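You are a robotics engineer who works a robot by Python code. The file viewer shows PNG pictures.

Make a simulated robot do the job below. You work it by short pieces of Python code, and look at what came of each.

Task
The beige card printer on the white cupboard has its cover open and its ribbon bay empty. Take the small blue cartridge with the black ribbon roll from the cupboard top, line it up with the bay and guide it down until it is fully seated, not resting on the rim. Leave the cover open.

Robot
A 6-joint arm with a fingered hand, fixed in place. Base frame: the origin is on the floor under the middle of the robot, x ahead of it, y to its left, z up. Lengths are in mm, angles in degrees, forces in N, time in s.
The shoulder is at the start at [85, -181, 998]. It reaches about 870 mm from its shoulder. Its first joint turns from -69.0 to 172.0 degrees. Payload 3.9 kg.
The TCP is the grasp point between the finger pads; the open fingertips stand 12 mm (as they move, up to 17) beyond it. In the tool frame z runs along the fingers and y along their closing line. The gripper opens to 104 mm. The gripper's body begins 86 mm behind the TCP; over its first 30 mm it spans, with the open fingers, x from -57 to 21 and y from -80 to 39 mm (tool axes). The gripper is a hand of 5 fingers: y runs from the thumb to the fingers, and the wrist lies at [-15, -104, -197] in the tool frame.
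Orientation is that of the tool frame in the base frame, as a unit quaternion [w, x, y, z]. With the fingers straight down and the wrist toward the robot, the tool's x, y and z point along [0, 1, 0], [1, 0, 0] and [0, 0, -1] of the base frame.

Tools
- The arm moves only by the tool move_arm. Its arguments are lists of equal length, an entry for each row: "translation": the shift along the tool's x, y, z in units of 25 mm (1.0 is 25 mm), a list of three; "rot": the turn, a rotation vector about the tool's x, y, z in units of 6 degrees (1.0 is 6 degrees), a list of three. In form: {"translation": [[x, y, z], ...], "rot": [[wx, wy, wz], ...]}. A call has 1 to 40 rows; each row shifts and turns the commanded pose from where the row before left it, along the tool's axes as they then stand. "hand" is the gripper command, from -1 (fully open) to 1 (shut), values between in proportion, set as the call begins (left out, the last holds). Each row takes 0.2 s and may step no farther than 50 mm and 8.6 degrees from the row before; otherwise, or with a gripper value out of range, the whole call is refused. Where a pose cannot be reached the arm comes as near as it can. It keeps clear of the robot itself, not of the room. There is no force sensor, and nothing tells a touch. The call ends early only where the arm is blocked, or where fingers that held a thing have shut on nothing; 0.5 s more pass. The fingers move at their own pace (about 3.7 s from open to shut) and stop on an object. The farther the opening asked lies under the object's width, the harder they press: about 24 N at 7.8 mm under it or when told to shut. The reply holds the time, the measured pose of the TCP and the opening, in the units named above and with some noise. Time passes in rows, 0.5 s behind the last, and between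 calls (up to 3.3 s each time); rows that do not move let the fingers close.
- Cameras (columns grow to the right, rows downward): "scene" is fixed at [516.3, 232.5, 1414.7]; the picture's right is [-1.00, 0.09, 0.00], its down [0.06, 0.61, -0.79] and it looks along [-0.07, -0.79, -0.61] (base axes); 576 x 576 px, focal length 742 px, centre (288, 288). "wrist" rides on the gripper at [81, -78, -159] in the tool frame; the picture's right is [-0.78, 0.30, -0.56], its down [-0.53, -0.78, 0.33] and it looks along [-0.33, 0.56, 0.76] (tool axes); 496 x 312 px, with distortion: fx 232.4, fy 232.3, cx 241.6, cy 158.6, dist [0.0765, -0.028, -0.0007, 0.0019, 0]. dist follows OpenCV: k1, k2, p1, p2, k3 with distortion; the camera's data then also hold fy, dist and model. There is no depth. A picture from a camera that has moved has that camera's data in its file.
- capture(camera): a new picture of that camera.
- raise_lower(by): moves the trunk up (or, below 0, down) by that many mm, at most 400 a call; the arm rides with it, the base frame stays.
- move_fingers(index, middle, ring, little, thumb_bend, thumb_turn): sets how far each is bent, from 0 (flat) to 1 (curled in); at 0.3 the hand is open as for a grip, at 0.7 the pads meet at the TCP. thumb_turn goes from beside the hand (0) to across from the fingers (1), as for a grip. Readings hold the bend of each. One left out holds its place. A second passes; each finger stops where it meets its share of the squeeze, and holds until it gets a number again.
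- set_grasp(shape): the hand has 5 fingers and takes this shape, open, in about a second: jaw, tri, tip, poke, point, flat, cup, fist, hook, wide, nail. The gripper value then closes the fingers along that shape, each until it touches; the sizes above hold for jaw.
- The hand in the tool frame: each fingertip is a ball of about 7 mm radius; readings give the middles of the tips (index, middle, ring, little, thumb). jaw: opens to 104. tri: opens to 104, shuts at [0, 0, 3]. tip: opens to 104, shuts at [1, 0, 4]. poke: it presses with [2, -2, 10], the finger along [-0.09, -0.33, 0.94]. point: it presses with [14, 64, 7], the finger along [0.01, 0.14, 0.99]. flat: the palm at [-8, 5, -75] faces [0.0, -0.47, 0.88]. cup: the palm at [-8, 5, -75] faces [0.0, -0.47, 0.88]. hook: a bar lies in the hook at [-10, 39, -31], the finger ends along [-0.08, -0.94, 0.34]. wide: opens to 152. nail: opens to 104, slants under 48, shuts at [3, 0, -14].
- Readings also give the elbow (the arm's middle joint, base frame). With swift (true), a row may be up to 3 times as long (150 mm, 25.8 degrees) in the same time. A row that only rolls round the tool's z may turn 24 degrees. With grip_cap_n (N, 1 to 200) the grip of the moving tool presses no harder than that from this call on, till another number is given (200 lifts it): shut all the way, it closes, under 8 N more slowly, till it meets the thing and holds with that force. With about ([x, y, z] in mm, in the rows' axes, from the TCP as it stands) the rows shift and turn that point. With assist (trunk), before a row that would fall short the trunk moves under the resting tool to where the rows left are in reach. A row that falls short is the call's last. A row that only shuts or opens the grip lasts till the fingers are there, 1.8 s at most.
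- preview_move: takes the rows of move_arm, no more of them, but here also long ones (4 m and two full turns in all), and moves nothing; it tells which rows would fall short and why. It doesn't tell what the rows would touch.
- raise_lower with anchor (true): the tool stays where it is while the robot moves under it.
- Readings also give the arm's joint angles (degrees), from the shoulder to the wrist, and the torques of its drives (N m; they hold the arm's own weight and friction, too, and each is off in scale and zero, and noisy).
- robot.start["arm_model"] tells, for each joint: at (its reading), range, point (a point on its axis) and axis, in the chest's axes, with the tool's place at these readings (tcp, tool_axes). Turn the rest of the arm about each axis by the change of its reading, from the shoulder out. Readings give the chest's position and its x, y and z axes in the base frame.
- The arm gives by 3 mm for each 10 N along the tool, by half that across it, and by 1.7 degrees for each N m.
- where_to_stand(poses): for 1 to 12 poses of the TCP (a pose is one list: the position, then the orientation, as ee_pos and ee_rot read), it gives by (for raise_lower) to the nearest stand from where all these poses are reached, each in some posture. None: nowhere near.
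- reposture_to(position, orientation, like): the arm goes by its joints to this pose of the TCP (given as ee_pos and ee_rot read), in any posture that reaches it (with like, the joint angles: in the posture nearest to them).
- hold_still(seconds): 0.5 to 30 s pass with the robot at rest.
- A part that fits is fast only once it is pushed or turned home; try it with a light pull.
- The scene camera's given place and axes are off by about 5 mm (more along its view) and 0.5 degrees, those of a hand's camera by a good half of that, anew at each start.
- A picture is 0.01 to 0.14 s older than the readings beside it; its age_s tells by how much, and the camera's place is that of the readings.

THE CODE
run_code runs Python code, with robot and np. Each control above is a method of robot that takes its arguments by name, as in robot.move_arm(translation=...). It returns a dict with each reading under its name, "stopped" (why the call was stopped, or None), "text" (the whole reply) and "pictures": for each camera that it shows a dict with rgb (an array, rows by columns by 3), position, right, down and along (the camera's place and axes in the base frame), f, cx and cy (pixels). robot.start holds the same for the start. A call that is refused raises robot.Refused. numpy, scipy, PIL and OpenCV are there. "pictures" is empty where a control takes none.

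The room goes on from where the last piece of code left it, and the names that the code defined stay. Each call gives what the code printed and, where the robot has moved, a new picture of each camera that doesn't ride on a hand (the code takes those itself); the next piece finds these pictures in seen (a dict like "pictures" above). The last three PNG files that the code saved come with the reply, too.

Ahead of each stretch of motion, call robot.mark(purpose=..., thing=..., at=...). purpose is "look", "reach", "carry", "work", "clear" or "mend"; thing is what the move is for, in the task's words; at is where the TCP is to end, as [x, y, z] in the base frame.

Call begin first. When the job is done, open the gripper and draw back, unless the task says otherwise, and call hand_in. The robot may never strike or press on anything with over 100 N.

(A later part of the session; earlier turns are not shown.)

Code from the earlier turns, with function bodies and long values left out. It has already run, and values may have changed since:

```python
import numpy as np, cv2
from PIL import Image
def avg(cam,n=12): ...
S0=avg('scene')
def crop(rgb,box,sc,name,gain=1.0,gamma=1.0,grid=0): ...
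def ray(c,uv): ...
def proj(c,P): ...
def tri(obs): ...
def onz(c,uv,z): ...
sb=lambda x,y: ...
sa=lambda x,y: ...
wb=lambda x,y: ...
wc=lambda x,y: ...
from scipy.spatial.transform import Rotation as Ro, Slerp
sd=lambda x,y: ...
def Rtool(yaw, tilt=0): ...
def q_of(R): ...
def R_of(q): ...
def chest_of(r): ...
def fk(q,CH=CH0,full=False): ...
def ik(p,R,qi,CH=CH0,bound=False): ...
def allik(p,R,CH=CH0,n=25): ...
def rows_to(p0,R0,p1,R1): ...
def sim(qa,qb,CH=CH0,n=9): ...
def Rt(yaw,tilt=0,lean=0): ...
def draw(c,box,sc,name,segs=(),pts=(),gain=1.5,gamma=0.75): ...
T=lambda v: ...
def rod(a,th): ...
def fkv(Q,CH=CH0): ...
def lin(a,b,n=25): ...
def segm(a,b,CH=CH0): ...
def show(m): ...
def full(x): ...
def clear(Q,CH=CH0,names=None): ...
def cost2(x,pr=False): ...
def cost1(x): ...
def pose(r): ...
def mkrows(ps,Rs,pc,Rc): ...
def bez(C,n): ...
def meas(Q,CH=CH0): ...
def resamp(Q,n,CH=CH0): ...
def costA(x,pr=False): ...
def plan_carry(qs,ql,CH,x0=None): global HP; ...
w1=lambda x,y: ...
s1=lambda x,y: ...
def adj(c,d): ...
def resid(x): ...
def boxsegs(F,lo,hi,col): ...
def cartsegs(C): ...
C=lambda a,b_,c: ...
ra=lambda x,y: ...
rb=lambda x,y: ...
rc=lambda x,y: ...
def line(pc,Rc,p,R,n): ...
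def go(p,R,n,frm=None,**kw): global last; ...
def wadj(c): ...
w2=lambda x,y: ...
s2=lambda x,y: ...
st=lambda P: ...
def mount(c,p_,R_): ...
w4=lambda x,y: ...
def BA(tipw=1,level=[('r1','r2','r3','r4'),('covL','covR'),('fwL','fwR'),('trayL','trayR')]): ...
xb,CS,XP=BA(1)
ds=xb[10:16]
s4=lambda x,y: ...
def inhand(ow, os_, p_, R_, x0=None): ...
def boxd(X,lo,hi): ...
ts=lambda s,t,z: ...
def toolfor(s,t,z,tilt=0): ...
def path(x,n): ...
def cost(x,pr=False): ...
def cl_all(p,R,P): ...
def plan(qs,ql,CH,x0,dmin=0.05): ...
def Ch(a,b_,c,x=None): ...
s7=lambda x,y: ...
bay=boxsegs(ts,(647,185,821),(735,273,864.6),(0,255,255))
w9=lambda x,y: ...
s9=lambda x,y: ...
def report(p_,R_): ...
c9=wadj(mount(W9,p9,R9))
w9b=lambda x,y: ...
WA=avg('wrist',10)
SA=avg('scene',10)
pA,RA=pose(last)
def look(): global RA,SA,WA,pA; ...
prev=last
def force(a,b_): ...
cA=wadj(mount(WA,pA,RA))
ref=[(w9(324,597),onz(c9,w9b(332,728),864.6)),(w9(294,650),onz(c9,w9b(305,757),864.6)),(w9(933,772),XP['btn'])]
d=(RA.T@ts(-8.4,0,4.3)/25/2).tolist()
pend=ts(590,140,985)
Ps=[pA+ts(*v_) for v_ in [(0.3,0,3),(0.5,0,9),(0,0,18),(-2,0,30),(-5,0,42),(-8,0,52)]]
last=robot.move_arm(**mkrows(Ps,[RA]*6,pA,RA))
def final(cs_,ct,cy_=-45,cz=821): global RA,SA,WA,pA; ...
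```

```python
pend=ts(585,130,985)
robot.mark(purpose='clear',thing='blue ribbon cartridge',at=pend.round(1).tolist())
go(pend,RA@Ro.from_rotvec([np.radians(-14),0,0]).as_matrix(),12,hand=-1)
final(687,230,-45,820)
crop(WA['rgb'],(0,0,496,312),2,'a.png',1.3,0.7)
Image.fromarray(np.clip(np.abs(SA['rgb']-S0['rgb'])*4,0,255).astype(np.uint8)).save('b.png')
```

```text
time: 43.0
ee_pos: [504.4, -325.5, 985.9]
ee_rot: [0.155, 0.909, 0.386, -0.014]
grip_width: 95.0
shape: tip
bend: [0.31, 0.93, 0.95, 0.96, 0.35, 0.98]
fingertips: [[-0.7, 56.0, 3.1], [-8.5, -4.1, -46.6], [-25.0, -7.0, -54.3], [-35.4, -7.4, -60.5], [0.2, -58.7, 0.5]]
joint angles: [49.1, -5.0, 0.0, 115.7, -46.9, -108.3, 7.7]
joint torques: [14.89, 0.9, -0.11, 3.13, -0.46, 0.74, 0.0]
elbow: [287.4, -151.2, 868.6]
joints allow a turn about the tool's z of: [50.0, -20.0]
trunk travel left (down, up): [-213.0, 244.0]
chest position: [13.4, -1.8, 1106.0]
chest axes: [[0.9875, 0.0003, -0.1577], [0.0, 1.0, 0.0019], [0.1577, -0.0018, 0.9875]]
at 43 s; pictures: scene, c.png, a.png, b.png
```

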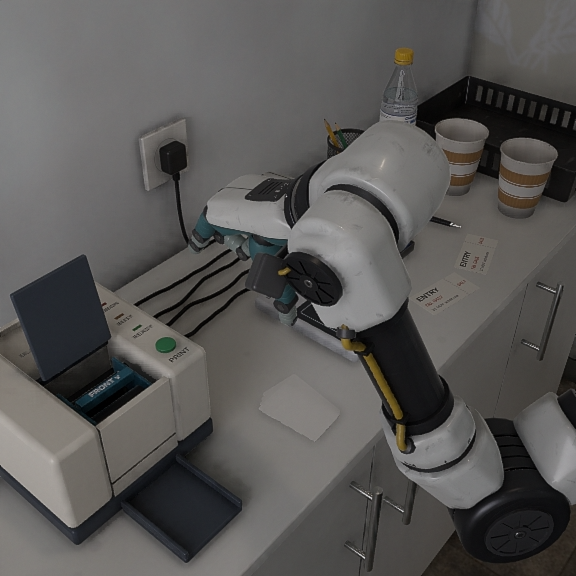

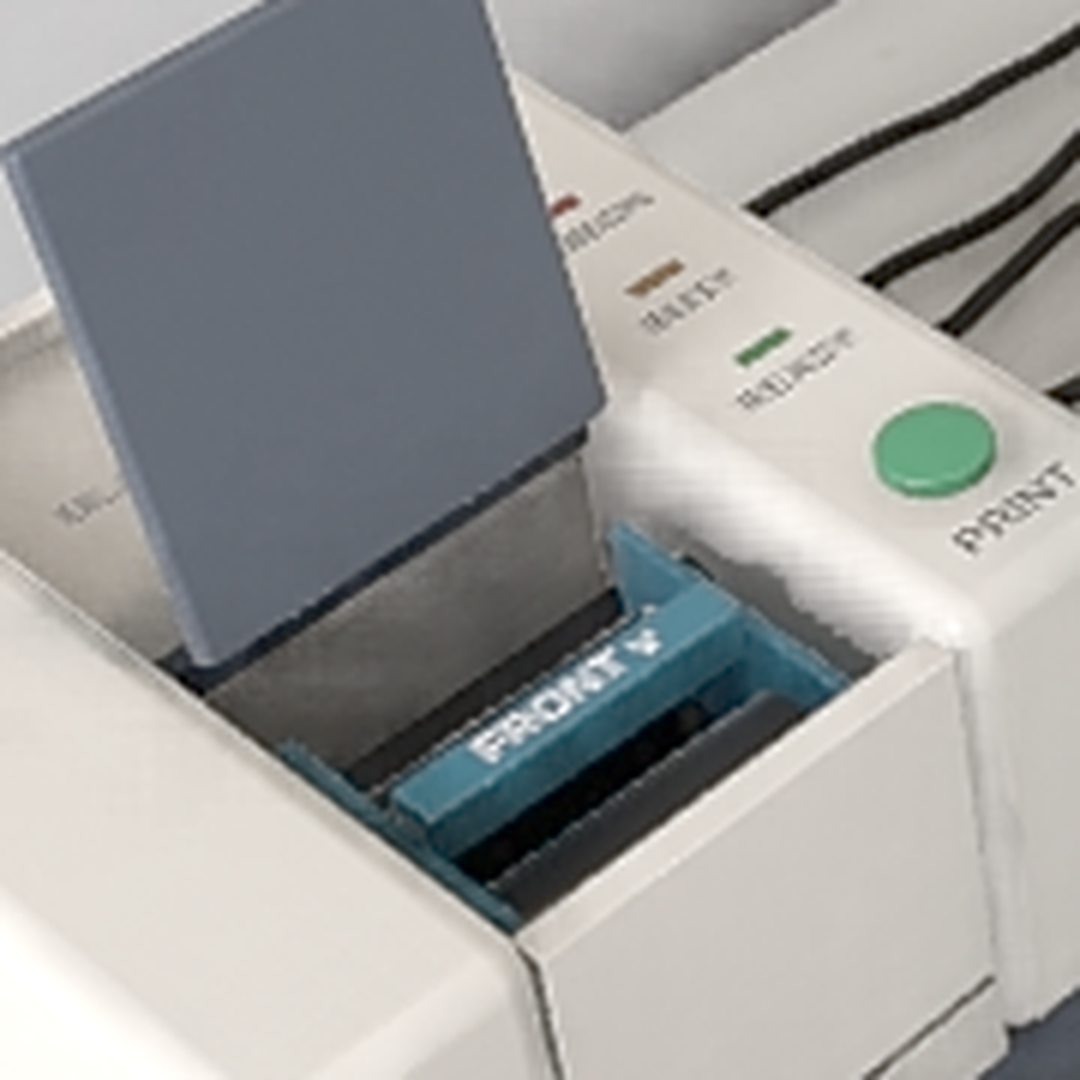

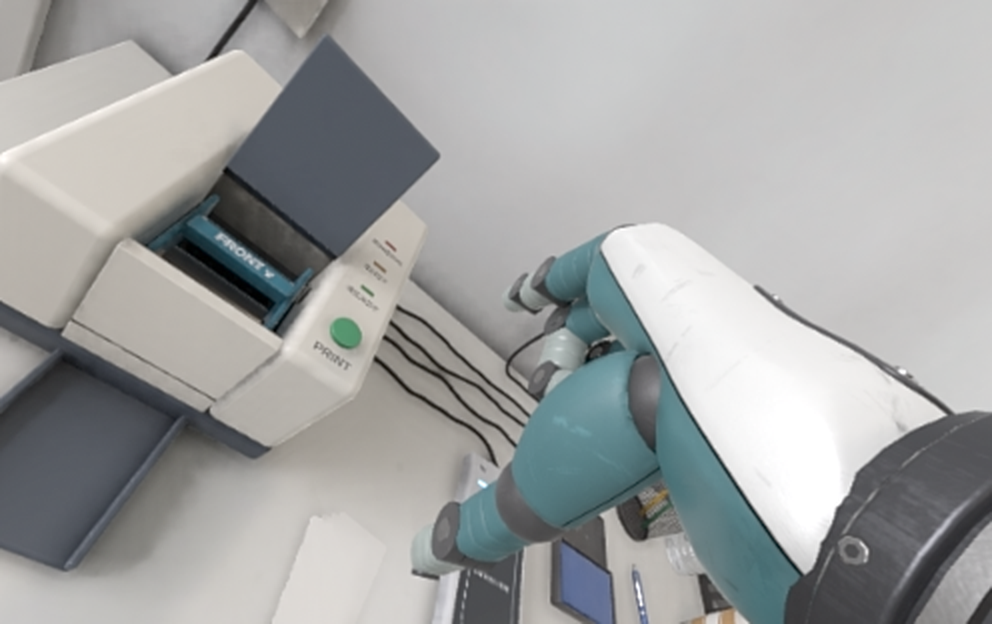

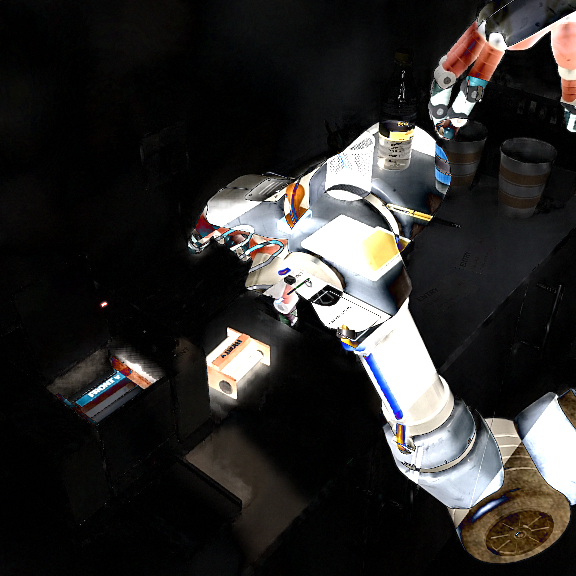

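Request:
hand_in()

```text
Handed in.
```

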